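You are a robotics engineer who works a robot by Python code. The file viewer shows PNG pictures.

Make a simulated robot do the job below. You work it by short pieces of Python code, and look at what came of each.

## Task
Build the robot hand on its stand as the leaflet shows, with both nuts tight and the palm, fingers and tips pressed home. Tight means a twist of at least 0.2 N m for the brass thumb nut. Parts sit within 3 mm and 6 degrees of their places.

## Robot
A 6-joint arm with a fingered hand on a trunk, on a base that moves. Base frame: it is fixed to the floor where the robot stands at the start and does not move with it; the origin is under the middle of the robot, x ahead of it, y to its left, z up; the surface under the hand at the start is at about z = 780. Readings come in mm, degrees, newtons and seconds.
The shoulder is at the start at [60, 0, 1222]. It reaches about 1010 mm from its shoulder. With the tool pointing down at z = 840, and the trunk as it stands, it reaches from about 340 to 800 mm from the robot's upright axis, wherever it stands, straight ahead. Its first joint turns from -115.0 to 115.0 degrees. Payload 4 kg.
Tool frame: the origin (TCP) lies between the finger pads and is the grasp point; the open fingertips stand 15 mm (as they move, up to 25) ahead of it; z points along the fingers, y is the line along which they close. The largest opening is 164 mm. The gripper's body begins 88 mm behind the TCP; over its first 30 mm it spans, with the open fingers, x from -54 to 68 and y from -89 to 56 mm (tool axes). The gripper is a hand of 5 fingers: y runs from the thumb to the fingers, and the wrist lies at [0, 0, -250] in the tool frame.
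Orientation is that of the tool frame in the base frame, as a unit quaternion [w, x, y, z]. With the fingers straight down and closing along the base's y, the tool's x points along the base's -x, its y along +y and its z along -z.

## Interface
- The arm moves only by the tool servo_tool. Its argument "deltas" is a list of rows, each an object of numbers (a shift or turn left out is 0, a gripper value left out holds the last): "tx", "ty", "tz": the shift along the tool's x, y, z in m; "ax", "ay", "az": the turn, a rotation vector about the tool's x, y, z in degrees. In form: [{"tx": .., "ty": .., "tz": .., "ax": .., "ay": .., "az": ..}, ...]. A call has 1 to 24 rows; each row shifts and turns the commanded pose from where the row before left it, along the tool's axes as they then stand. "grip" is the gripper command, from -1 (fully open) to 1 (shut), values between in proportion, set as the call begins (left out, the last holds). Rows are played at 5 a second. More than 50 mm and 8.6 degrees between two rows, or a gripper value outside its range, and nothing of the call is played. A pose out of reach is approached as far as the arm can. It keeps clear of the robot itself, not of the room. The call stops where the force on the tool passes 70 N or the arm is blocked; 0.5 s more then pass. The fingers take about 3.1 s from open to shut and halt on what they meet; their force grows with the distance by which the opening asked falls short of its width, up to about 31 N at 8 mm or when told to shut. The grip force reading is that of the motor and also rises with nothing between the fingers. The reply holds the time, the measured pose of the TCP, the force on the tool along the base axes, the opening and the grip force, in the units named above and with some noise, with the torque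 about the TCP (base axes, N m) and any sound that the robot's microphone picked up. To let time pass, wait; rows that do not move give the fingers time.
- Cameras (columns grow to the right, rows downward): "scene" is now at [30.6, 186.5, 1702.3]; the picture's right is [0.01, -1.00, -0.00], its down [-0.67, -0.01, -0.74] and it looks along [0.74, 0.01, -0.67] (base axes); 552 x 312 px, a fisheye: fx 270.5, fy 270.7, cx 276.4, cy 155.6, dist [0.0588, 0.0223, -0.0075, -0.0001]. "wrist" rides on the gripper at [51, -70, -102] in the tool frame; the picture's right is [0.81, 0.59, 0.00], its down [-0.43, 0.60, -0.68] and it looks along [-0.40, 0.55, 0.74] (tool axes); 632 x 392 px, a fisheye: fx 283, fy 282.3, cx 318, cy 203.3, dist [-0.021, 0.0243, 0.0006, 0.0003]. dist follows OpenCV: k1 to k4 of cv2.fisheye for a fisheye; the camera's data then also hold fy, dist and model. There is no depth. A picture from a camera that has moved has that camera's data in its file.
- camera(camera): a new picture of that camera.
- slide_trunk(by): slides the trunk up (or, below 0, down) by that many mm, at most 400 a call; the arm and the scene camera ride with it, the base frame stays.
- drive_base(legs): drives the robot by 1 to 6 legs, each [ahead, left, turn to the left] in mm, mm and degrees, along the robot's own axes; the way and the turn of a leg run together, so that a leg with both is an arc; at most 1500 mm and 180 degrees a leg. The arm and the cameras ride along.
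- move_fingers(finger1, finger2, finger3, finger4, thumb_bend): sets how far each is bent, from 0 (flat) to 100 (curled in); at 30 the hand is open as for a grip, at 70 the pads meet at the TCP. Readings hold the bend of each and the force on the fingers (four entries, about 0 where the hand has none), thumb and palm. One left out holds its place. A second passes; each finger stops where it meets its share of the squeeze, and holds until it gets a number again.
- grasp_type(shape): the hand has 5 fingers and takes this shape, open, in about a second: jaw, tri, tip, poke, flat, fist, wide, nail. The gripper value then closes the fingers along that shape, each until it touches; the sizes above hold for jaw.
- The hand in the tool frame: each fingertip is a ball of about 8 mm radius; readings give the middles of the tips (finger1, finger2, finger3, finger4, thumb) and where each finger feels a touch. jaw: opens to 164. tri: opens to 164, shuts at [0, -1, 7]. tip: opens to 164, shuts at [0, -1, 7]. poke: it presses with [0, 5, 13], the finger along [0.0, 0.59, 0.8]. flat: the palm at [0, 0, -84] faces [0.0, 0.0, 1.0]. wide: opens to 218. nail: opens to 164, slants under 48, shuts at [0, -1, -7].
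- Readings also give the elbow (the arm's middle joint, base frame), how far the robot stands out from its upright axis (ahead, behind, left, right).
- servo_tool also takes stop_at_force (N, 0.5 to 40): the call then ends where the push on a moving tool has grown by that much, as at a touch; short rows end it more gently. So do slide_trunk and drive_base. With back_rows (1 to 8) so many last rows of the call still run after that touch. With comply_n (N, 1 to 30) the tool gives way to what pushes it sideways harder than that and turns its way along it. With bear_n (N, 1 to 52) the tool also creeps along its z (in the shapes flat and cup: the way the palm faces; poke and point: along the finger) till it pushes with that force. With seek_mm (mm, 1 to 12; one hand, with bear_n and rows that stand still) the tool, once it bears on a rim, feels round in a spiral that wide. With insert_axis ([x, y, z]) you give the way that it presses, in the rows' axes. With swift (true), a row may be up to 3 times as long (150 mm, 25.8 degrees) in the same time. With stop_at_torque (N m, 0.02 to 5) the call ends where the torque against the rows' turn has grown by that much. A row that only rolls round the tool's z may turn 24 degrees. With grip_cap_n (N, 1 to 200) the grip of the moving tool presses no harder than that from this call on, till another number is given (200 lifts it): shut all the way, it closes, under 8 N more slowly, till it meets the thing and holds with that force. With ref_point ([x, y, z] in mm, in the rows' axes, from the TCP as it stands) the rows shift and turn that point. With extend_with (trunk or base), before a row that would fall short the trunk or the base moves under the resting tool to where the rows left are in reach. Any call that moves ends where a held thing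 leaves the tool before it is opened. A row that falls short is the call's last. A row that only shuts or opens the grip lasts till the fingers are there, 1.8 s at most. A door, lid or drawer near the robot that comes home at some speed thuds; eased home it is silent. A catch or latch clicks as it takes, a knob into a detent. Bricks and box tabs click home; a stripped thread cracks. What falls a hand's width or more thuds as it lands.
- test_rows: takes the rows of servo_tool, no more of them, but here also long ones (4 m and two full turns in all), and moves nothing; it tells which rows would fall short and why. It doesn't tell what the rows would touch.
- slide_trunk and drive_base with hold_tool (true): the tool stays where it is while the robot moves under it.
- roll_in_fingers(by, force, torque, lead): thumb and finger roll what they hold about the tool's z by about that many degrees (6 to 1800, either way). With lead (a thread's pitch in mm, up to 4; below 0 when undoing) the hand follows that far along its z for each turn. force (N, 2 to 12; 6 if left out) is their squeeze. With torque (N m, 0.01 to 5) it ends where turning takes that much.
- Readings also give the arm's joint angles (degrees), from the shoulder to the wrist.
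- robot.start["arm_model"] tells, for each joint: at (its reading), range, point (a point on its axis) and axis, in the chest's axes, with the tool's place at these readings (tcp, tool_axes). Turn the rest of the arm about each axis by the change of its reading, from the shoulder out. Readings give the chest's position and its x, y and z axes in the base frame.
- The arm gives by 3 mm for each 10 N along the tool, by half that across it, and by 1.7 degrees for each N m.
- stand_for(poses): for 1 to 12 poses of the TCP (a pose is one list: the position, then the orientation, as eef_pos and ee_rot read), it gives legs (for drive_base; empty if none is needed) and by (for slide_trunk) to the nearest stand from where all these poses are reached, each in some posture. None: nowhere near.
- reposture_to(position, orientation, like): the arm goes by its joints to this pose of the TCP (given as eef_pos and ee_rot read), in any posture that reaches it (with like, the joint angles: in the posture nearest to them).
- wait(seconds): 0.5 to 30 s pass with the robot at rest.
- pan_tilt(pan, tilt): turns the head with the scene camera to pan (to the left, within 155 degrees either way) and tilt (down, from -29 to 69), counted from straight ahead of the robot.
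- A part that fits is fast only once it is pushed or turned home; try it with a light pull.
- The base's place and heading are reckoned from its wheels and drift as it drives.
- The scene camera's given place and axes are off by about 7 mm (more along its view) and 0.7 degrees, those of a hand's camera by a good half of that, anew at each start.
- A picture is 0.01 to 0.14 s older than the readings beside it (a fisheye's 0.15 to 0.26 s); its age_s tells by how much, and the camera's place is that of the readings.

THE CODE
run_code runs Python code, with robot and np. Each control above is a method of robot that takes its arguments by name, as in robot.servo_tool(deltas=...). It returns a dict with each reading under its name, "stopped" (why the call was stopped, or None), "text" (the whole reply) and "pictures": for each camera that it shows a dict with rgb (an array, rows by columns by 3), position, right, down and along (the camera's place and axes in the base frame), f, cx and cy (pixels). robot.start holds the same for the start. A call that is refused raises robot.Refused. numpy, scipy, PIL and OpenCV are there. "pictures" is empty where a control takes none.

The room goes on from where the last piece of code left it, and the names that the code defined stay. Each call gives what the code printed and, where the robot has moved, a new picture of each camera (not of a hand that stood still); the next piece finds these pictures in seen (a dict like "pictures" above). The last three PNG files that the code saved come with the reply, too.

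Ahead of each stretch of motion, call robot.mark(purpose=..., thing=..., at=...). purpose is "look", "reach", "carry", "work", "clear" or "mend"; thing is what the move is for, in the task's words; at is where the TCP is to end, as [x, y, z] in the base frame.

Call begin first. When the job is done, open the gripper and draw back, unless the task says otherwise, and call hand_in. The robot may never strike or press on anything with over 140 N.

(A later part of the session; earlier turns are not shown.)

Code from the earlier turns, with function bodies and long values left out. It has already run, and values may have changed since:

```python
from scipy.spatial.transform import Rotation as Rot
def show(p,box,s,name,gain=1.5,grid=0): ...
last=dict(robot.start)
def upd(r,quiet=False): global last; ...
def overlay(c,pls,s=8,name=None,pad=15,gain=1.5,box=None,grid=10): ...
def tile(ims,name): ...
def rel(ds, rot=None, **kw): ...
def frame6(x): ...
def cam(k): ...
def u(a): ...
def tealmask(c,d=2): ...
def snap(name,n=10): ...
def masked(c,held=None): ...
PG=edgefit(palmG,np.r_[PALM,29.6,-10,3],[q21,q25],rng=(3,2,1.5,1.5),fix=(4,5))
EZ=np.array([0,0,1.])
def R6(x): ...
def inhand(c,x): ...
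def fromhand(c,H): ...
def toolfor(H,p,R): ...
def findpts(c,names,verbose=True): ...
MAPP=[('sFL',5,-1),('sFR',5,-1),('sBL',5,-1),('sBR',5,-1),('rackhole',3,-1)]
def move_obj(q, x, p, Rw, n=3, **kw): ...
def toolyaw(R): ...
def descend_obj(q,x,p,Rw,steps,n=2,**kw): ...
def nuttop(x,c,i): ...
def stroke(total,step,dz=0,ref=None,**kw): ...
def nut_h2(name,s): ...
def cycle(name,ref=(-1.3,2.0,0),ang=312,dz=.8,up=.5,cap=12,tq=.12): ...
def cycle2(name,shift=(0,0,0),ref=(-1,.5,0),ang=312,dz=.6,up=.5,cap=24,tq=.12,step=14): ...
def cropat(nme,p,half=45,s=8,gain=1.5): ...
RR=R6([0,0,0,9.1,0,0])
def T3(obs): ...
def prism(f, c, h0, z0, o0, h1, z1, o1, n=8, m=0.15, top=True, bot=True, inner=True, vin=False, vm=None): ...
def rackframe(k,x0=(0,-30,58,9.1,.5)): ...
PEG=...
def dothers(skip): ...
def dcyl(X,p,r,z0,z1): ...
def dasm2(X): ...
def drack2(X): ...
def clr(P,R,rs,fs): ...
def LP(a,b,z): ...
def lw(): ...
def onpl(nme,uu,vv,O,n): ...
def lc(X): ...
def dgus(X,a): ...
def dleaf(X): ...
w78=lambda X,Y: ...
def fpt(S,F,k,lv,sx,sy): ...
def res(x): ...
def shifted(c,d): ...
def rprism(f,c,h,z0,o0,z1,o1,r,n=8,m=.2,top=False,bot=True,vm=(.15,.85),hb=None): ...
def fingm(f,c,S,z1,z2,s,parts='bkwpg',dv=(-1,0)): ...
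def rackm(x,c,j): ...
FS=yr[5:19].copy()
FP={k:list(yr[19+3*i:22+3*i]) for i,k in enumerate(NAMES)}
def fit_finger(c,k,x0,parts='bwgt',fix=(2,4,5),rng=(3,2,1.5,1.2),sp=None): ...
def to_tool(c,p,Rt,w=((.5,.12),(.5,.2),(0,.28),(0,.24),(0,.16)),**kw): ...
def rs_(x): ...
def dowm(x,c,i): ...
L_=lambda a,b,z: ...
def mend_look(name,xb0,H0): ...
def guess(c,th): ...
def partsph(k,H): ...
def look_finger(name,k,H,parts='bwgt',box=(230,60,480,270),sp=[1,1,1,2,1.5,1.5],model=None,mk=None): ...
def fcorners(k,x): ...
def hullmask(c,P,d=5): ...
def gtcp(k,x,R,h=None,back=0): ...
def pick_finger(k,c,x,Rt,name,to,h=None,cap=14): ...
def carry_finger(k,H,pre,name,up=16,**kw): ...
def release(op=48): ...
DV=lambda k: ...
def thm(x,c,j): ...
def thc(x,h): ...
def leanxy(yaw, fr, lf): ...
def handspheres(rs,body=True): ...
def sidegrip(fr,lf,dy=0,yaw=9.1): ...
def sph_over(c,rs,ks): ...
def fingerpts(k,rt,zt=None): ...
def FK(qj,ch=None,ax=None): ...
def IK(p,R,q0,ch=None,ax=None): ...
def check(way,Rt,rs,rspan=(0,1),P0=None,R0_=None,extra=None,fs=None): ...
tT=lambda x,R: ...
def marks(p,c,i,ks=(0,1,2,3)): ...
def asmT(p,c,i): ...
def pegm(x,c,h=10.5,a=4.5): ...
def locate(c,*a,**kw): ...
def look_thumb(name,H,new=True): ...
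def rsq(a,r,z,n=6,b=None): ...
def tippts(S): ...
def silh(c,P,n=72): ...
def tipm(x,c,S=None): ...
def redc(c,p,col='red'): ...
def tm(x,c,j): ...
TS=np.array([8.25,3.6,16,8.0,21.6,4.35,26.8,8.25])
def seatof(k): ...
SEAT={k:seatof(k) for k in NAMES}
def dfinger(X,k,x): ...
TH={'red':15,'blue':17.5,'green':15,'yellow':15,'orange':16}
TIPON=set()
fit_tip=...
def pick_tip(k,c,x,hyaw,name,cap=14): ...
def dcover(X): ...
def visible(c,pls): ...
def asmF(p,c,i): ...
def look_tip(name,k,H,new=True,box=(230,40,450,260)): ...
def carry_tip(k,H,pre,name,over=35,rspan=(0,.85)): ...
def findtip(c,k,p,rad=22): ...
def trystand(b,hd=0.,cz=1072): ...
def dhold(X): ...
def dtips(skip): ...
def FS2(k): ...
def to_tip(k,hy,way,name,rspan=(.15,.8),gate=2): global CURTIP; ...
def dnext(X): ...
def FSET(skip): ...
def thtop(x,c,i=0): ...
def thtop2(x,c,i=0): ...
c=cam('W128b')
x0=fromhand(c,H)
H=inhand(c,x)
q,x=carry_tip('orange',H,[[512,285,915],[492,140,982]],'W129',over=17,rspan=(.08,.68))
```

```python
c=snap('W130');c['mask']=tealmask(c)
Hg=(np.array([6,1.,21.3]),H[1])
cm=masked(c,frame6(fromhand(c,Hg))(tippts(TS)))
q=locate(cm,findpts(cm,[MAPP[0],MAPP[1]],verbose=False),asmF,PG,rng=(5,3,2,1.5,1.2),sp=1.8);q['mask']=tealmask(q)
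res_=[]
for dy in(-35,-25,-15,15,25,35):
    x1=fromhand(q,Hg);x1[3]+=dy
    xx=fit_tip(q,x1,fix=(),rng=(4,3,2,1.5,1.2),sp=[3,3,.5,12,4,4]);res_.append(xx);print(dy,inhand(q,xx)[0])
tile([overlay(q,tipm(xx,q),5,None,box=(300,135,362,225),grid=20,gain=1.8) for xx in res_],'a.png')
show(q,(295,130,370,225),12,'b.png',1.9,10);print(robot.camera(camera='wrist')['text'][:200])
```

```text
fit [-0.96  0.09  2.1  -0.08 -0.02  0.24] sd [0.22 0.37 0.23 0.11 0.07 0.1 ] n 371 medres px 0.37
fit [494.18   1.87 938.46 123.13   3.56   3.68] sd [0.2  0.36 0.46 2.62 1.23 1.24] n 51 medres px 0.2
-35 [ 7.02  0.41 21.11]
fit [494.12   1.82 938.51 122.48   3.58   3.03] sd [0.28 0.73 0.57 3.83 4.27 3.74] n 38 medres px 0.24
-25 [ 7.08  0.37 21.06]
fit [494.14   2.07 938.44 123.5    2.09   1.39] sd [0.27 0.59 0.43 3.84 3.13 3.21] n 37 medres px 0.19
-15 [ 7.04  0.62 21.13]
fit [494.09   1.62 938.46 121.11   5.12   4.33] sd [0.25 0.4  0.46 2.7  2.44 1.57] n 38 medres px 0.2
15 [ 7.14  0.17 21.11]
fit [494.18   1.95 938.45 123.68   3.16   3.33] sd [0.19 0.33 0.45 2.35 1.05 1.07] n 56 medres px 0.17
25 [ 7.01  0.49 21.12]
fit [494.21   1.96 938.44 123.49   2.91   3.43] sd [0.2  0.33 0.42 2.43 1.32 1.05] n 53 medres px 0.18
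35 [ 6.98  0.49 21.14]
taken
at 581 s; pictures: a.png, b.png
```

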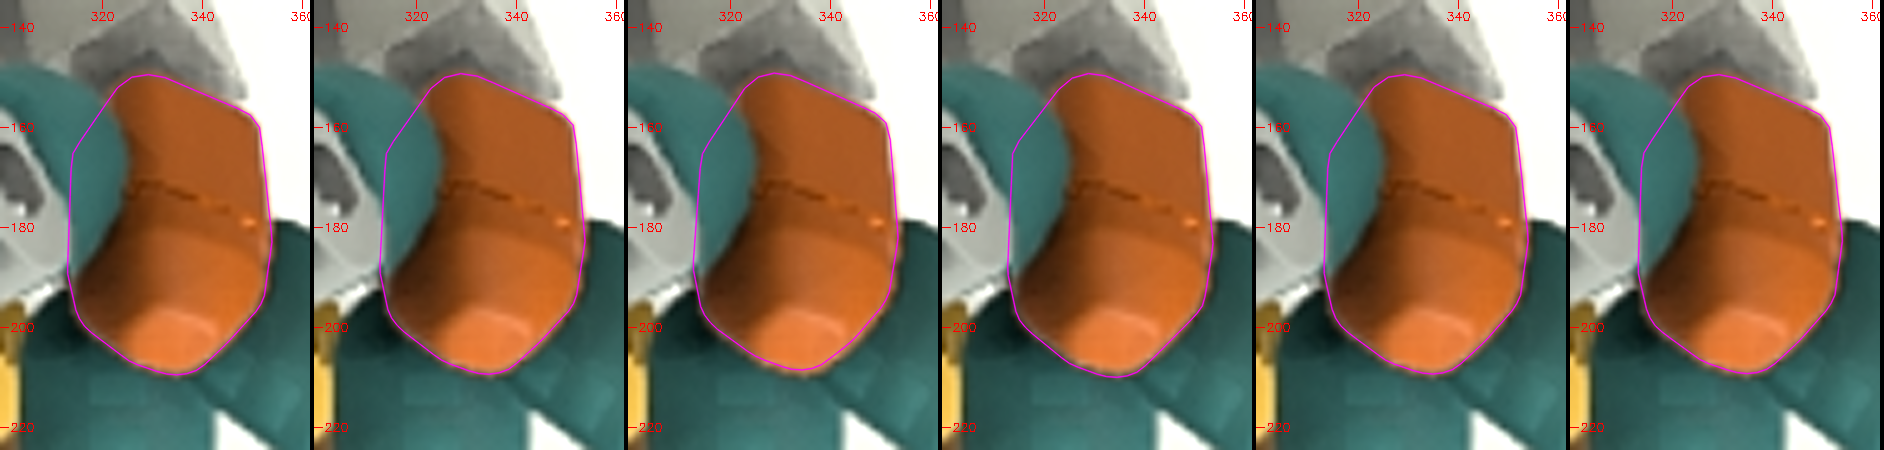

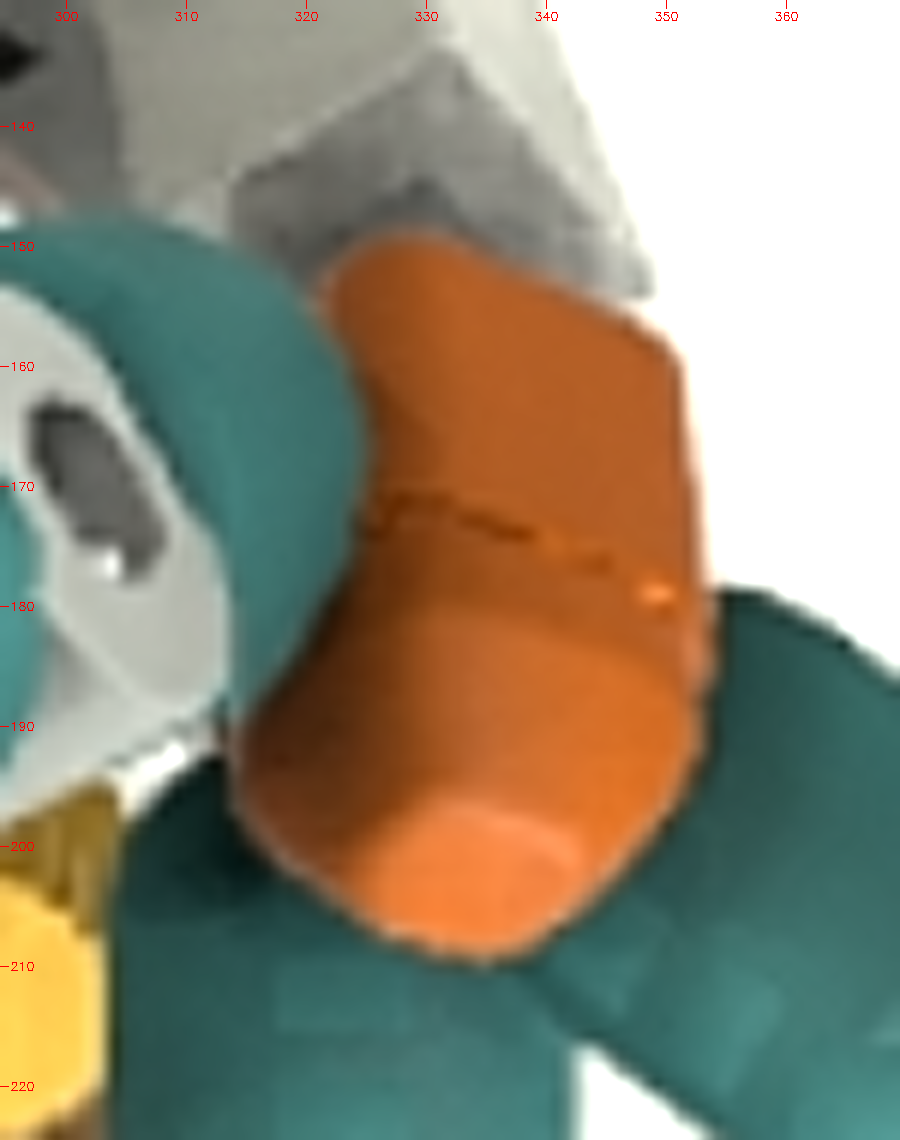

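```python
x=np.mean([res_[i] for i in(0,4,5)],0);H=inhand(q,x);print(x,SEAT['orange'])
CURTIP='orange'
def allclr(tp,Rt,rs):
    S=handspheres(rs);X=tp+S[:,:3]@Rt.T;out={}
    for n,f in dict(fing=dothers('orange'),asm=dasm2).items():
        d=f(X)-S[:,3];out[n]=[round(float(d[21*i:21*i+21].min()),1) for i in range(5)]+[round(float(d[105:].min()),1)]
    return out
for dz in(15,7,0):
    tp,Rt=toolfor(H,SEAT['orange'][:3]+[0,0,dz],R6(SEAT['orange']))
    print(dz,tp,toolyaw(Rt),Rt[:,2],IK(tp,Rt,last['joint angles']))
    print('   ',allclr(tp,Rt,[100,15,9.5,93,12]));print('   ',allclr(tp,Rt,[110,28,28,110,28]))
```

```text
[494.19   1.93 938.45 123.43   3.21   3.48] [497.49   3.47 922.68  99.1    0.     0.  ]
15 [502.06  -0.32 959.13] -17.56003972982945 [ 0.09  0.06 -0.99] (array([  3., -12.,   0., 140.,   5.,  47., -78.]), 0.0, 6)
    {'fing': [77.6, 24.9, 3.1, 2.2, 24.3, 31.7], 'asm': [103.7, 27.3, 20.6, 34.2, 37.0, 104.7]}
    {'fing': [77.6, 33.8, 5.1, 9.6, 32.1, 31.7], 'asm': [114.8, 29.8, 12.7, 42.9, 40.2, 104.7]}
7 [502.06  -0.32 951.13] -17.56003972982945 [ 0.09  0.06 -0.99] (array([  3., -11.,   0., 140.,   5.,  46., -78.]), 0.0, 7)
    {'fing': [73.7, 26.9, 3.9, -1.2, 26.6, 23.9], 'asm': [98.2, 24.0, 14.7, 27.3, 30.4, 96.7]}
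    {'fing': [73.7, 35.6, 5.8, 4.9, 34.3, 23.9], 'asm': [109.4, 26.7, 5.1, 37.8, 33.9, 96.7]}
0 [502.06  -0.32 944.13] -17.56003972982945 [ 0.09  0.06 -0.99] (array([  3., -10.,   0., 141.,   5.,  44., -79.]), 0.0, 6)
    {'fing': [70.6, 28.7, 4.6, -5.1, 27.8, 17.2], 'asm': [93.7, 22.6, 9.4, 21.7, 24.7, 89.7]}
    {'fing': [70.6, 37.1, 6.5, -0.4, 35.1, 17.2], 'asm': [105.1, 25.3, -1.1, 34.2, 29.0, 89.7]}
at 581 s; pictures: none, as the robot has not moved
```

```python
Rs=R6(SEAT['orange'])
Rfull=Rs@H[1].T;print('lean (local)',RR.T@(-Rfull[:,2]))
ey=u(99.1)
for dyaw in(0,3,6):
  for back in(0,2,3,4,5.5):
    Ro=Rot.from_euler('z',dyaw,degrees=True).as_matrix()@Rot.from_rotvec(ey*back,degrees=True).as_matrix()@Rs
    o=[]
    for dz in(5,0):
        tp,Rt=toolfor(H,SEAT['orange'][:3]+[0,0,dz],Ro);a=allclr(tp,Rt,[100,15,9.5,93.5,12]);o.append((a['fing'][2],a['fing'][3],a['asm'][2]))
    print(dyaw,back,(RR.T@(-Rt[:,2])).round(3),o)
# check the model of the spare finger against the picture (finger 1 is its mirror image)
Pc,Rc=c['tool'];S=handspheres([102,15,9.5,93.5,12]);pl=[]
for s_ in list(S[:21])+list(S[84:105]):
    p=Pc+Rc@s_[:3];v=p-c['position'];v/=np.linalg.norm(v);e1=np.cross(v,EZ);e1/=np.linalg.norm(e1);e2=np.cross(v,e1);a=np.linspace(0,2*np.pi,30)
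    dd=np.linalg.norm(p-c['position']);rr=s_[3]*dd/np.sqrt(dd**2-s_[3]**2)
    pl.append(p+rr*(np.cos(a)[:,None]*e1+np.sin(a)[:,None]*e2))
overlay(c,pl,2.5,'a.png',box=(0,0,632,392),grid=0,gain=1.5);None
```

```text
lean (local) [-0.1  -0.04  0.99]
0 0 [-0.1  -0.04  0.99] [(4.2, -2.0, 13.1), (4.6, -5.0, 9.4)]
0 2 [-0.07 -0.04  1.  ] [(3.8, -1.1, 12.1), (4.4, -3.8, 8.3)]
0 3 [-0.05 -0.04  1.  ] [(3.7, -1.1, 11.6), (4.2, -3.8, 7.7)]
0 4 [-0.03 -0.04  1.  ] [(3.6, -0.8, 11.0), (4.1, -4.1, 7.1)]
0 5.5 [-0.   -0.04  1.  ] [(3.5, -0.2, 10.3), (4.0, -4.1, 6.2)]
3 0 [-0.1  -0.05  0.99] [(5.5, -1.5, 13.0), (6.1, -4.9, 9.3)]
3 2 [-0.06 -0.04  1.  ] [(5.2, -1.5, 11.9), (5.9, -4.1, 8.2)]
3 3 [-0.05 -0.04  1.  ] [(5.1, -1.1, 11.4), (5.8, -4.1, 7.6)]
3 4 [-0.03 -0.04  1.  ] [(5.0, -0.7, 10.9), (5.7, -4.1, 7.0)]
3 5.5 [-0.   -0.04  1.  ] [(4.9, 0.2, 10.1), (5.5, -3.6, 6.1)]
6 0 [-0.1  -0.05  0.99] [(6.9, -1.5, 12.9), (7.5, -5.0, 9.3)]
6 2 [-0.06 -0.05  1.  ] [(6.7, -0.9, 11.9), (7.3, -3.6, 8.1)]
6 3 [-0.04 -0.05  1.  ] [(6.6, -0.4, 11.3), (7.2, -3.4, 7.5)]
6 4 [-0.03 -0.04  1.  ] [(6.5, 0.3, 10.8), (7.1, -3.1, 6.9)]
6 5.5 [ 0.   -0.04  1.  ] [(6.4, 1.3, 10.0), (7.0, -2.1, 6.0)]
at 581 s; pictures: a.png
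```

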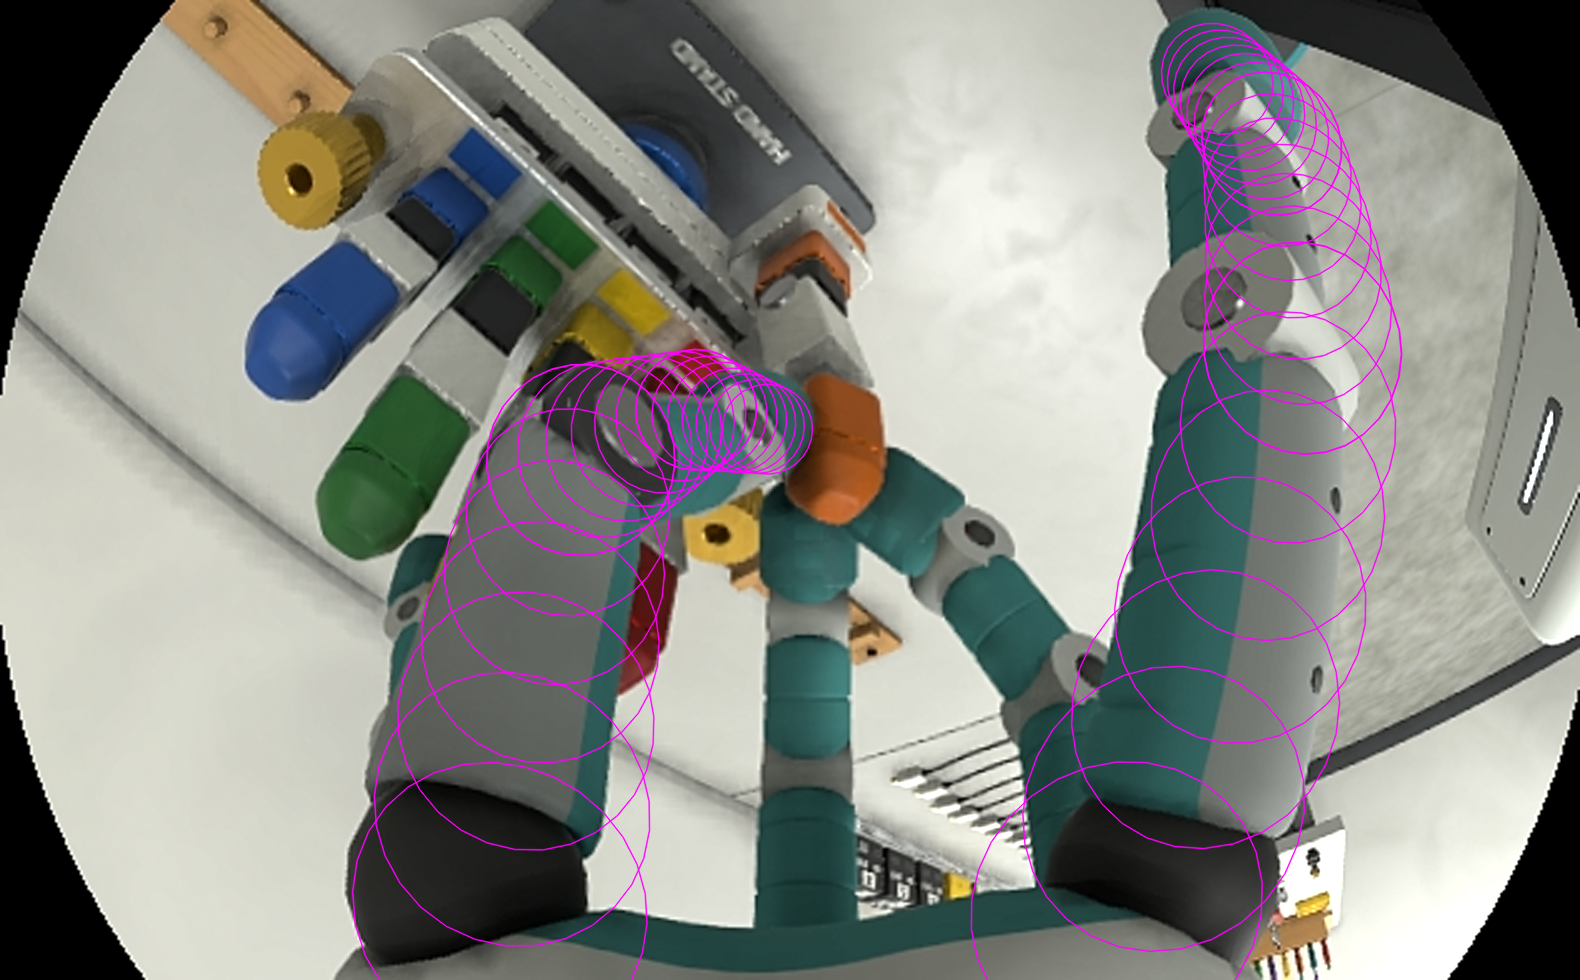

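```python
robot.mark(purpose='mend',thing='orange tip',at=[502,0,950])
Ro=Rot.from_rotvec(ey*1.5,degrees=True).as_matrix()@Rs
rows=move_obj(q,x,SEAT['orange'][:3]+[0,0,14],Ro,n=5)+[dict(tx=0.)]*2
r=upd(robot.servo_tool(deltas=rows));print(r['fingertips'])
def look_o(name,H,rng=(4,3,2,1.5,1.2),sp=[2,2,.5,8,3,3]):
    c=snap(name);c['mask']=tealmask(c);cm=masked(c,frame6(fromhand(c,H))(tippts(TS)))
    q=locate(cm,findpts(cm,[MAPP[0],MAPP[1]],verbose=False),asmF,PG,rng=(5,3,2,1.5,1.2),sp=1.8);q['mask']=tealmask(q);x1=fromhand(q,H)
    x=fit_tip(q,x1,fix=(),rng=rng,sp=sp);k='orange'
    print('by H',RR.T@(x1[:3]-SEAT[k][:3]),x1[3:]-SEAT[k][3:],'in hand',inhand(q,x)[0],'tip - seat (local)',RR.T@(x[:3]-SEAT[k][:3]),'angles',x[3:]-SEAT[k][3:])
    overlay(q,tipm(x,q)+asmF(PG,q,0),8,'a.png',box=(240,60,410,240),grid=20,gain=1.6)
    return q,x
q,x=look_o('W131',H)
```

```text
t=582.9 pos=[502.4  -0.8 957.8] yaw=-17.7 z_ax=[0.071, 0.054, -0.996] F=[0.1, -0.5, -0.5] T=[-0.02, -0.03, 0.01] open=14.4 gf=11.9 ff=[0.0, 7.2, 1.8, 0.0, 7.8, 0.1] stop=None
    mean force: [0.23, 0.25, -0.37] | touch: [-, [8.1, 9.1, 4.9], [0.0, 3.6, 3.9], -, [2.4, -6.9, 4.9]] | joints allow a turn about the tool's z of: [250.0, -90.0]
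[[89.2, -29.1, 4.8], [8.0, 12.3, 4.6], [-6.3, 7.1, 3.3], [-88.9, -29.1, 5.1], [-0.3, -11.6, 5.8]]
fit [-1.   -0.89  1.47 -0.02 -0.01  0.28] sd [0.15 0.28 0.19 0.05 0.04 0.1 ] n 258 medres px 0.24
fit [496.91   2.64 937.82  98.    -0.54   0.64] sd [0.35 0.35 0.34 2.72 3.03 1.98] n 33 medres px 0.1
by H [-0.43 -0.42 15.11] [0.16 1.34 0.11] in hand [ 7.11  0.06 21.05] tip - seat (local) [-0.71 -0.73 15.14] angles [-1.1  -0.54  0.64]
at 583 s; pictures: scene, wrist, a.png
```

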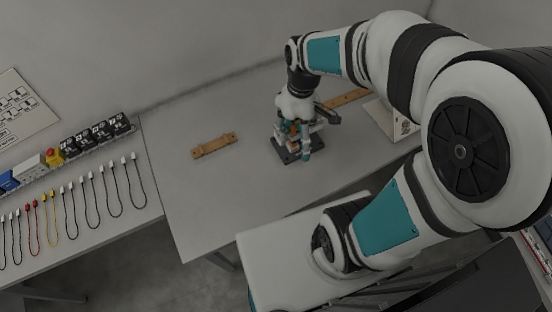

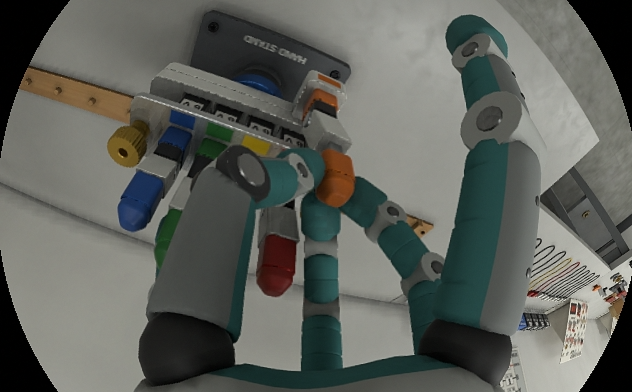

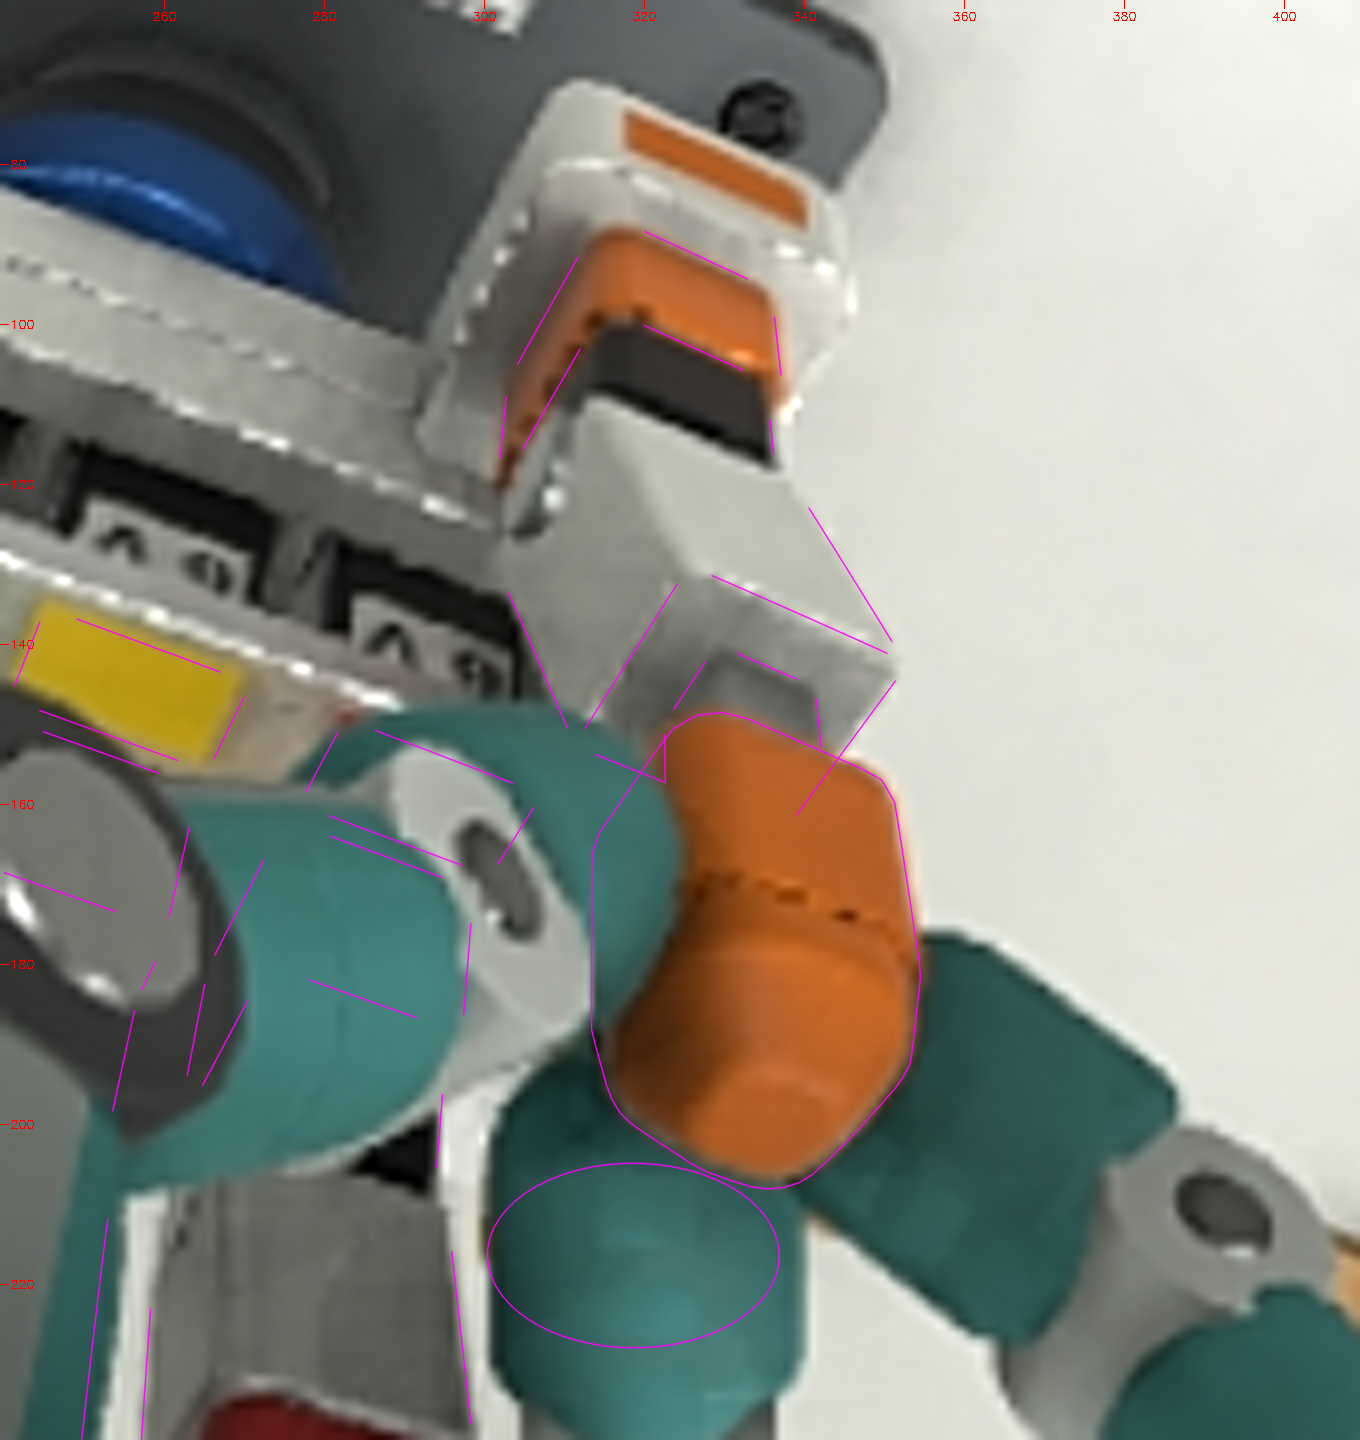

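```python
xm=(x+fromhand(q,H))/2
H=descend_obj(q,xm,SEAT['orange'][:3]+[0,0,12],R6(xm),[2,2,2,1.5],n=2,stop_at_force=3);print(last['fingertips'])
q,x=look_o('W132',H)
```

```text
t=584.7 pos=[504.1  -0.2 949.7] yaw=-17.7 z_ax=[0.071, 0.052, -0.996] F=[0.3, 0.0, 1.7] T=[0.0, 0.0, 0.0] open=14.1 gf=14.3 ff=[0.1, 9.8, 3.3, 0.0, 10.2, 0.0] stop=stopped in row 6: the force on the tool changed by as much as was asked; the commanded pose now lies on the row's line, as far along as the tool got
    touch: [-, [7.0, 8.8, 5.6], [0.2, 4.0, 3.8], -, [2.9, -6.3, 5.0]] | joints allow a turn about the tool's z of: [250.0, -90.0] | stopped in row 6: the force on the tool changed by as much as was asked; the commanded pose now lies on the row's line, as far along as the tool got
went 8.1
[[89.2, -29.1, 4.8], [9.0, 11.3, 5.0], [-4.7, 7.1, 4.6], [-88.9, -29.1, 5.1], [-0.3, -11.6, 5.8]]
fit [-1.07 -0.9   1.41 -0.02 -0.01  0.35] sd [0.15 0.31 0.2  0.06 0.04 0.11] n 239 medres px 0.28
fit [497.03   3.   929.75  98.63   0.14   1.92] sd [0.28 0.34 0.37 2.41 1.73 1.44] n 40 medres px 0.12
by H [ 0.2  -0.17  6.99] [-0.35  0.43  0.4 ] in hand [ 7.61 -0.26 20.94] tip - seat (local) [-0.53 -0.39  7.07] angles [-0.47  0.14  1.92]
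at 585 s; pictures: scene, wrist, a.png
```

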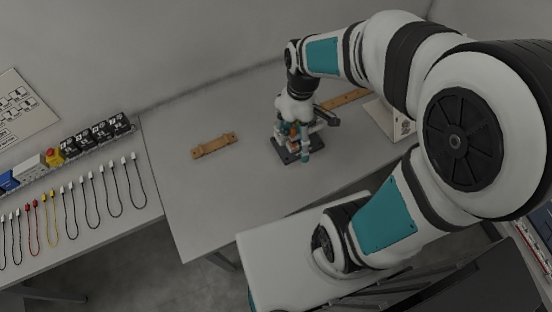

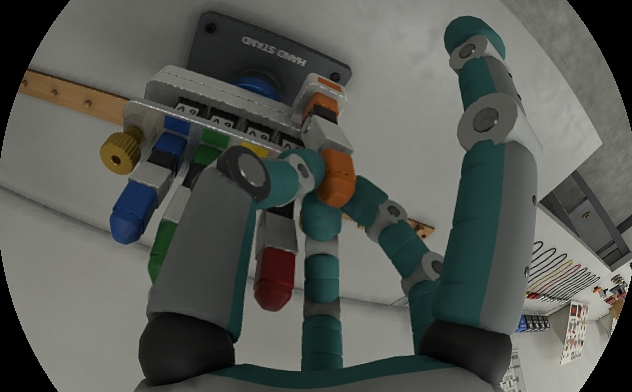

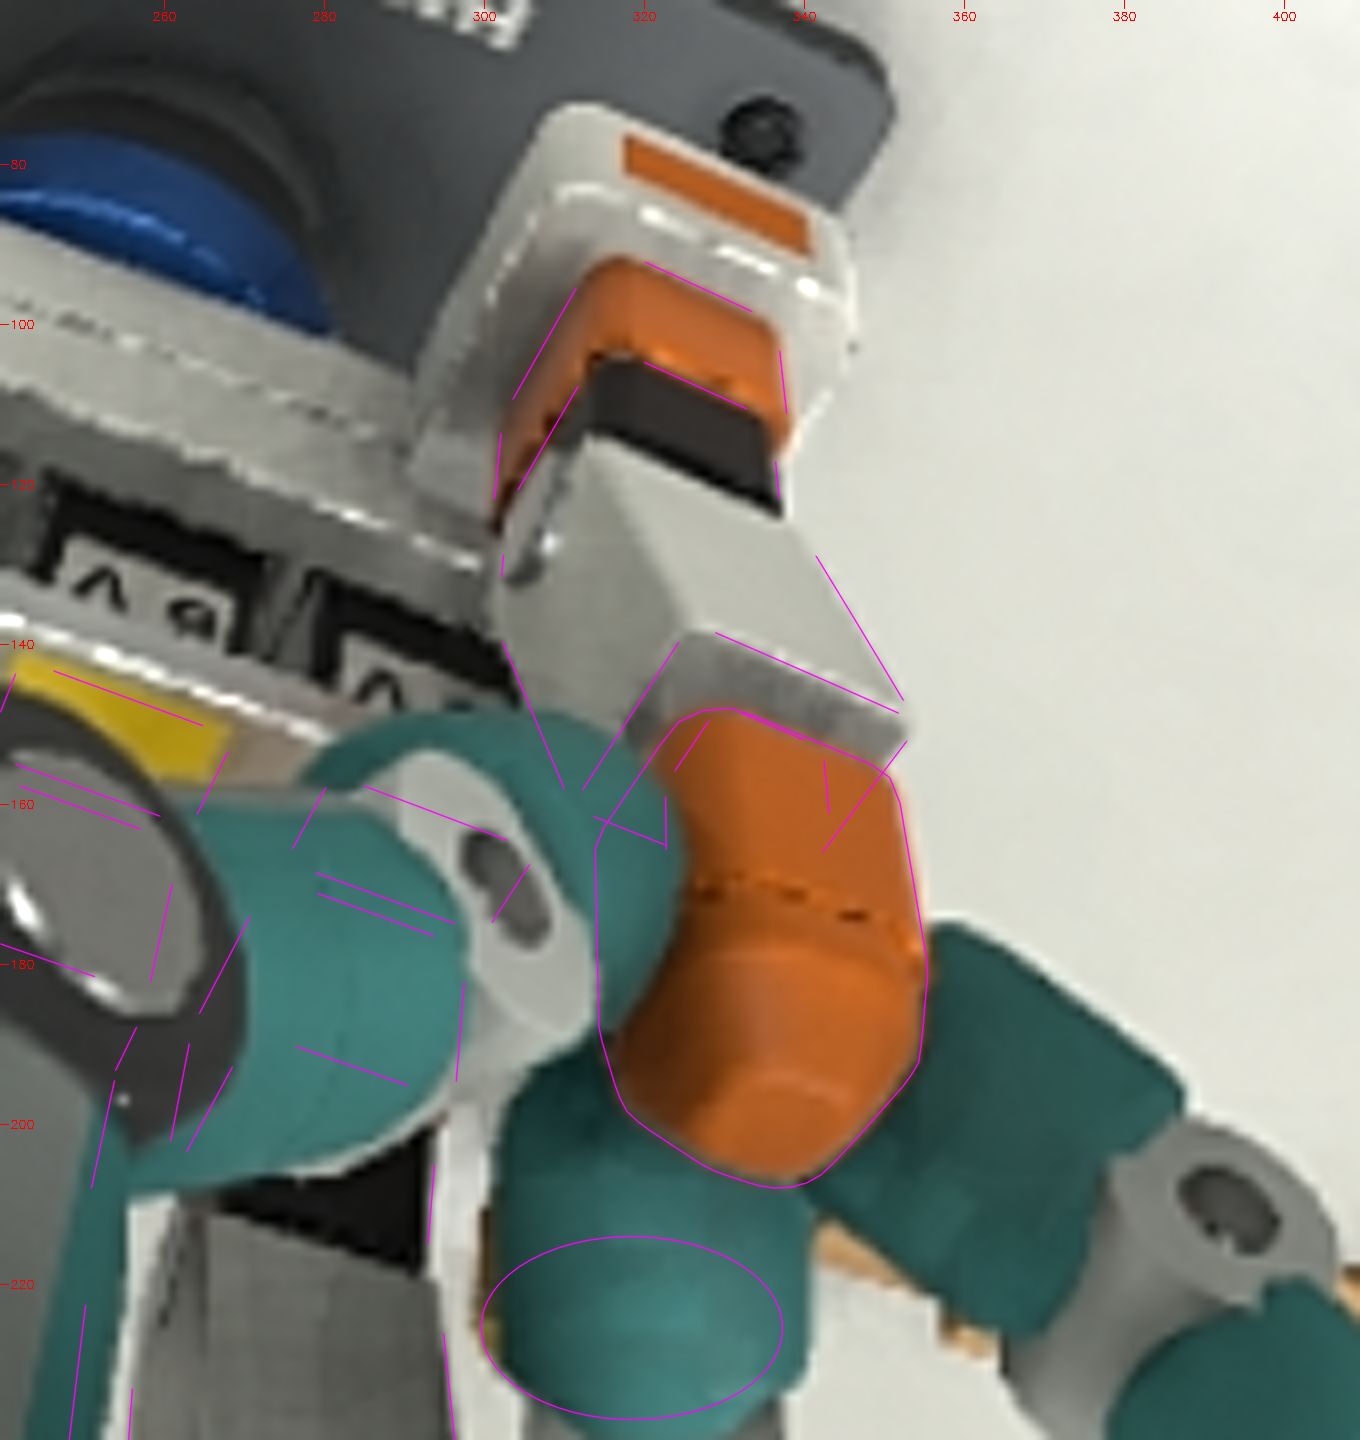

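```python
H=inhand(q,(x+fromhand(q,H))/2)
r=rel([[0,0,-1.2]]*3,stop_at_force=5);print(r['fingertips'])
q,x=look_o('W133',H)
```

```text
t=585.8 pos=[503.    0.4 947.7] yaw=-17.7 z_ax=[0.07, 0.05, -0.996] F=[-0.1, 0.1, 6.7] T=[0.02, 0.06, 0.0] open=14.8 gf=13.4 ff=[0.1, 11.6, 3.8, 0.1, 12.0, 0.0] stop=None
    touch: [-, [7.5, 9.2, 5.2], [-0.9, 4.6, 3.9], -, [2.0, -7.4, 5.8]] | joints allow a turn about the tool's z of: [250.0, -90.0]
[[89.2, -29.1, 4.8], [9.0, 11.9, 5.7], [-4.7, 7.1, 4.6], [-88.9, -29.1, 5.1], [-0.1, -10.5, 5.2]]
fit [-0.57 -0.78  2.46 -0.04 -0.01  0.4 ] sd [0.15 0.37 0.19 0.09 0.04 0.11] n 243 medres px 0.26
fit [497.23   3.11 928.89  97.91   0.28   3.33] sd [0.26 0.32 0.43 2.47 1.07 0.97] n 40 medres px 0.09
by H [-0.25 -0.11  6.08] [-0.39  0.22  1.13] in hand [ 7.29 -0.2  20.87] tip - seat (local) [-0.31 -0.32  6.21] angles [-1.19  0.28  3.33]
at 586 s; pictures: scene, wrist, a.png
```

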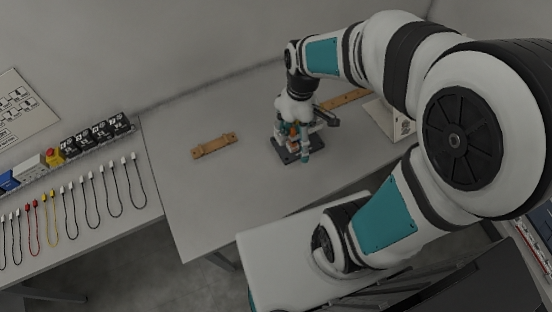

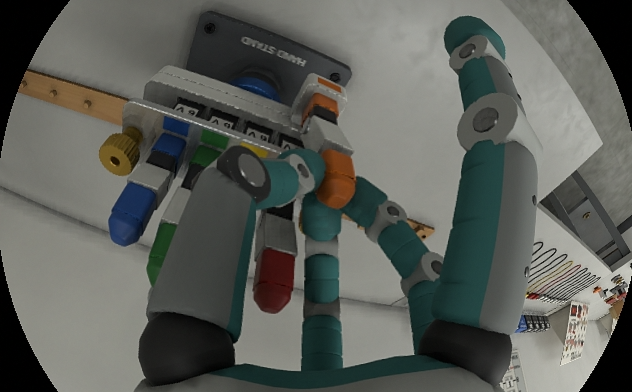

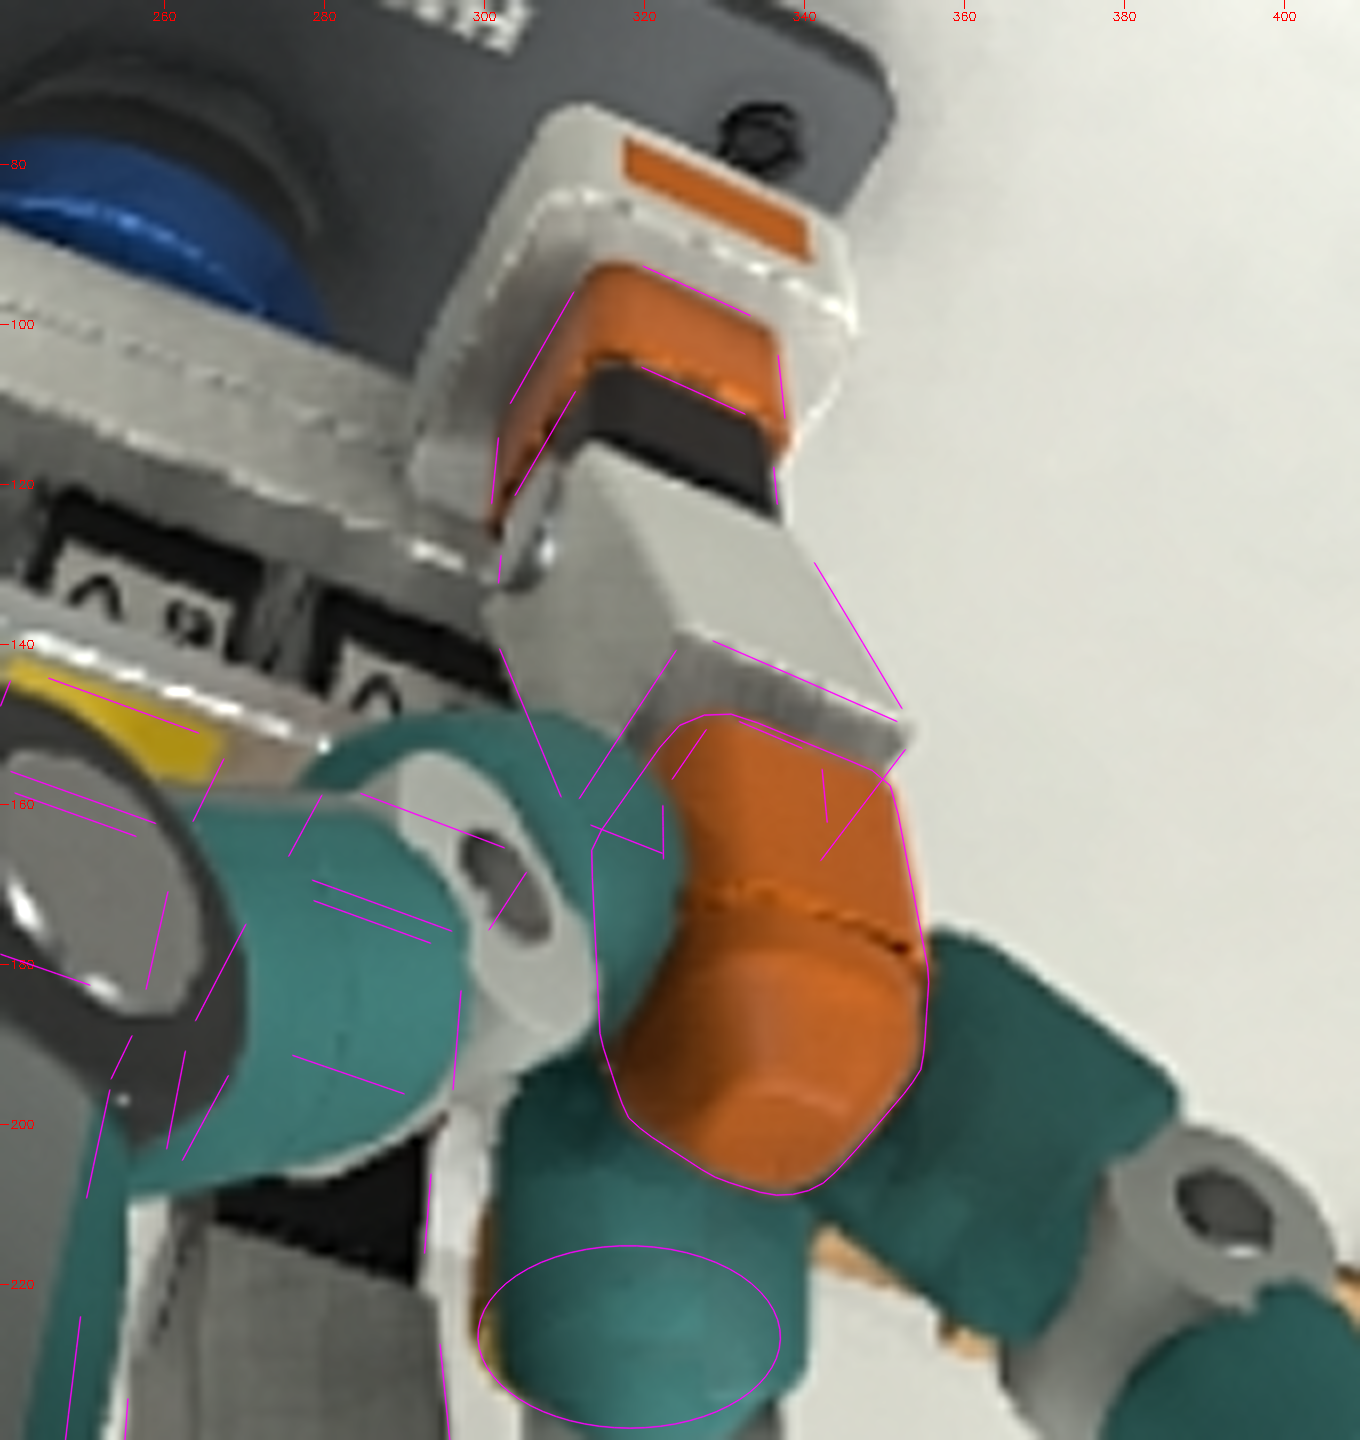

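```python
TIPON.discard('red')
c_=cam('W112');Hr=(np.array([1.,-1.6,21.2]),np.array([[0,1,0],[1,0,0],[0,0,-1.]]));SEAT['red'][3]=9.05
q_,x_=look_tip('W112','red',Hr,new=False);TIPON.add('red')
a=overlay(q_,tipm(x_,q_)+fingm(frame6(PEG['red']),q_,FS,*FP['red'],parts='wt',dv=DV('red')),11,None,box=(290,115,365,215),grid=10,gain=1.6)
b=overlay(q,tipm(x,q)+fingm(frame6(PEG['orange']),q,FS,*FP['orange'],parts='wt',dv=DV('orange')),11,None,box=(295,115,370,215),grid=10,gain=1.6)
tile([a,b],'a.png')
```

```text
fit [-1.4   0.94  2.08  0.01 -0.23  0.  ] sd [0.42 0.16 0.29 0.04 0.1  0.04] n 293 medres px 0.3
fit [536.24  -3.91 974.99   8.69  -0.34  -0.26] sd [0.29 0.16 0.39 1.39 0.78 0.52] n 41 medres px 0.19
by H [-0.01  0.25  4.93] in hand [ 0.95 -1.7  21.14] tip - seat (local) [-0.11  0.2   4.99] angles [-0.36 -0.34 -0.26]
at 586 s; pictures: a.png
```

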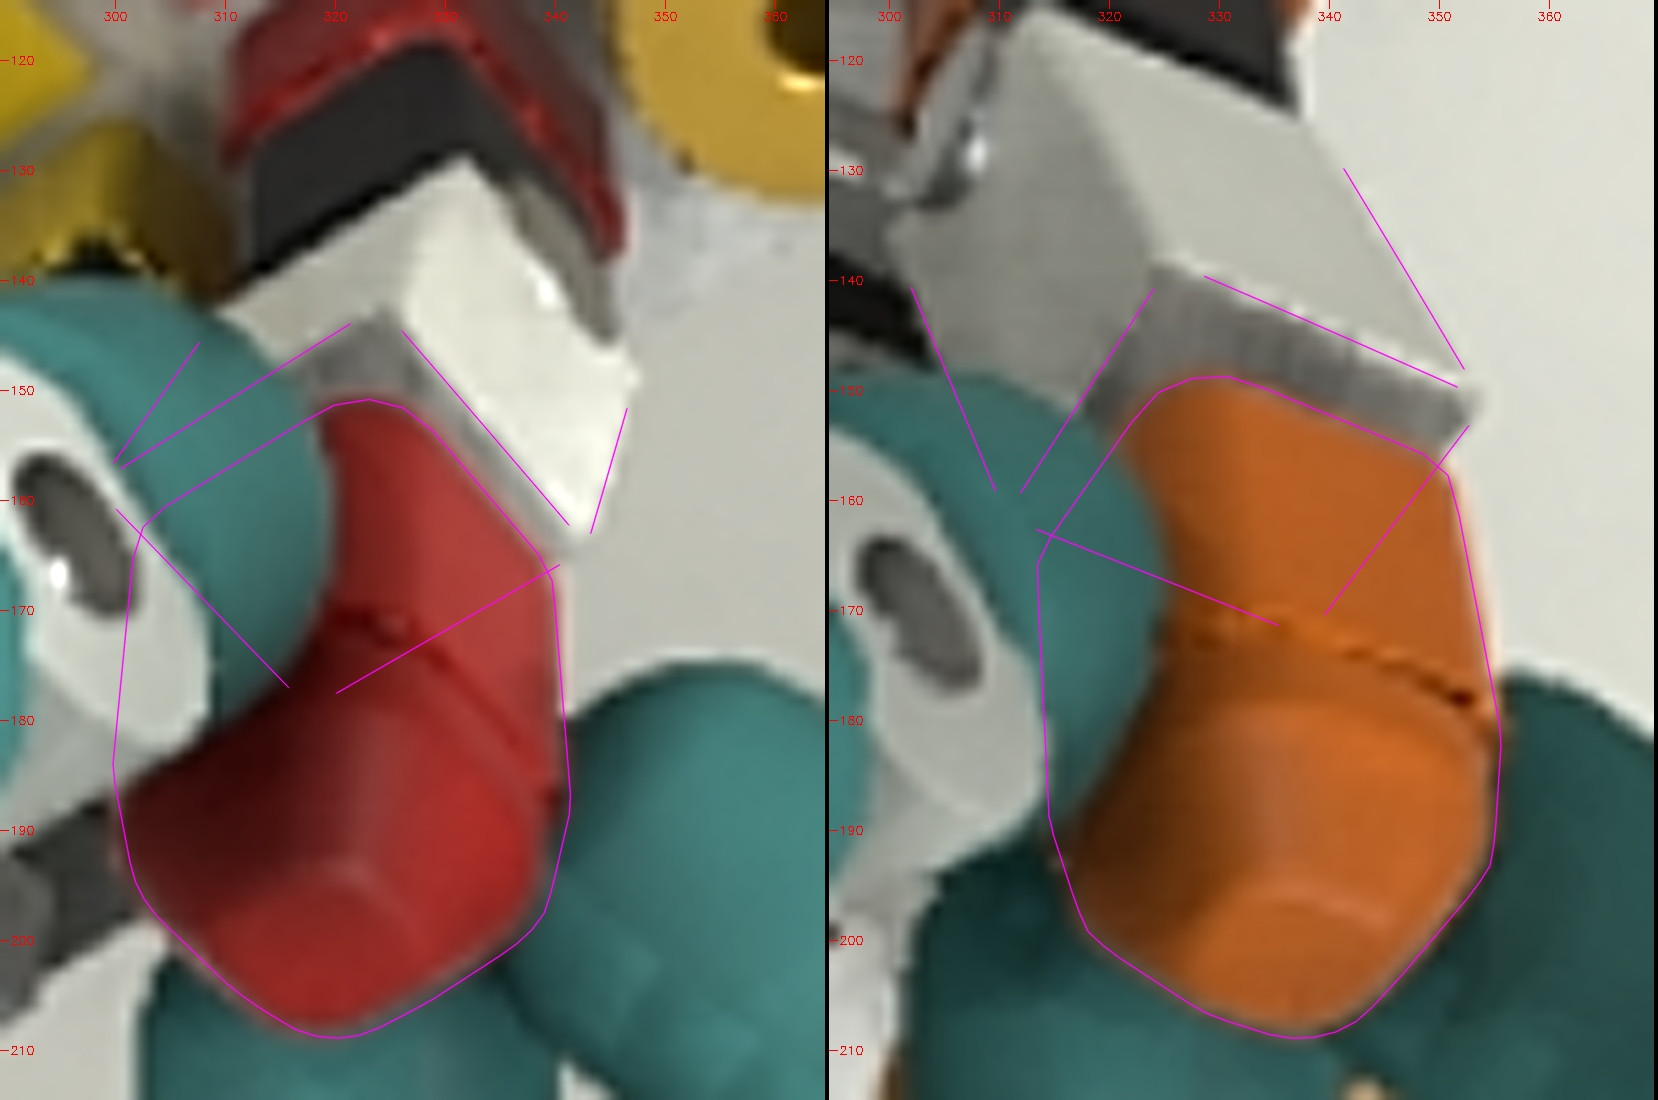

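```python
robot.mark(purpose='work',thing='orange tip',at=[503,0,942])
r=rel([L_(.25,-.45,-1.2)]+[[0,0,-1.4]]*4,stop_at_force=5);print(r['fingertips'])
q,x=look_o('W134',H)
```

```text
t=587.3 pos=[506.1   1.1 942.3] yaw=-17.7 z_ax=[0.073, 0.051, -0.996] F=[1.8, -0.4, 8.9] T=[-0.06, -0.01, 0.05] open=14.0 gf=13.9 ff=[0.0, 11.7, 4.0, 2.2, 11.6, 0.0] stop=None
    touch: [-, [7.7, 9.4, 6.1], [0.4, 5.3, 4.1], [-59.2, -22.7, -53.0], [2.0, -6.9, 5.9]] | joints allow a turn about the tool's z of: [250.0, -90.0] | heard: snap
[[89.2, -29.1, 4.8], [9.0, 11.9, 5.7], [-4.7, 7.1, 4.6], [-88.1, -28.3, 5.3], [-0.1, -10.5, 5.2]]
fit [-1.87 -0.83  2.07 -0.01  0.01  0.16] sd [0.15 0.27 0.2  0.04 0.04 0.1 ] n 232 medres px 0.3
fit [497.07   3.32 923.4   97.25   5.04   3.48] sd [0.36 0.34 0.62 2.99 1.9  1.49] n 43 medres px 0.14
by H [ 0.31 -0.29  0.51] [-0.62  0.12  1.24] in hand [ 8.08 -0.13 20.75] tip - seat (local) [-0.45 -0.08  0.72] angles [-1.85  5.04  3.48]
at 587 s; pictures: scene, wrist, a.png
```

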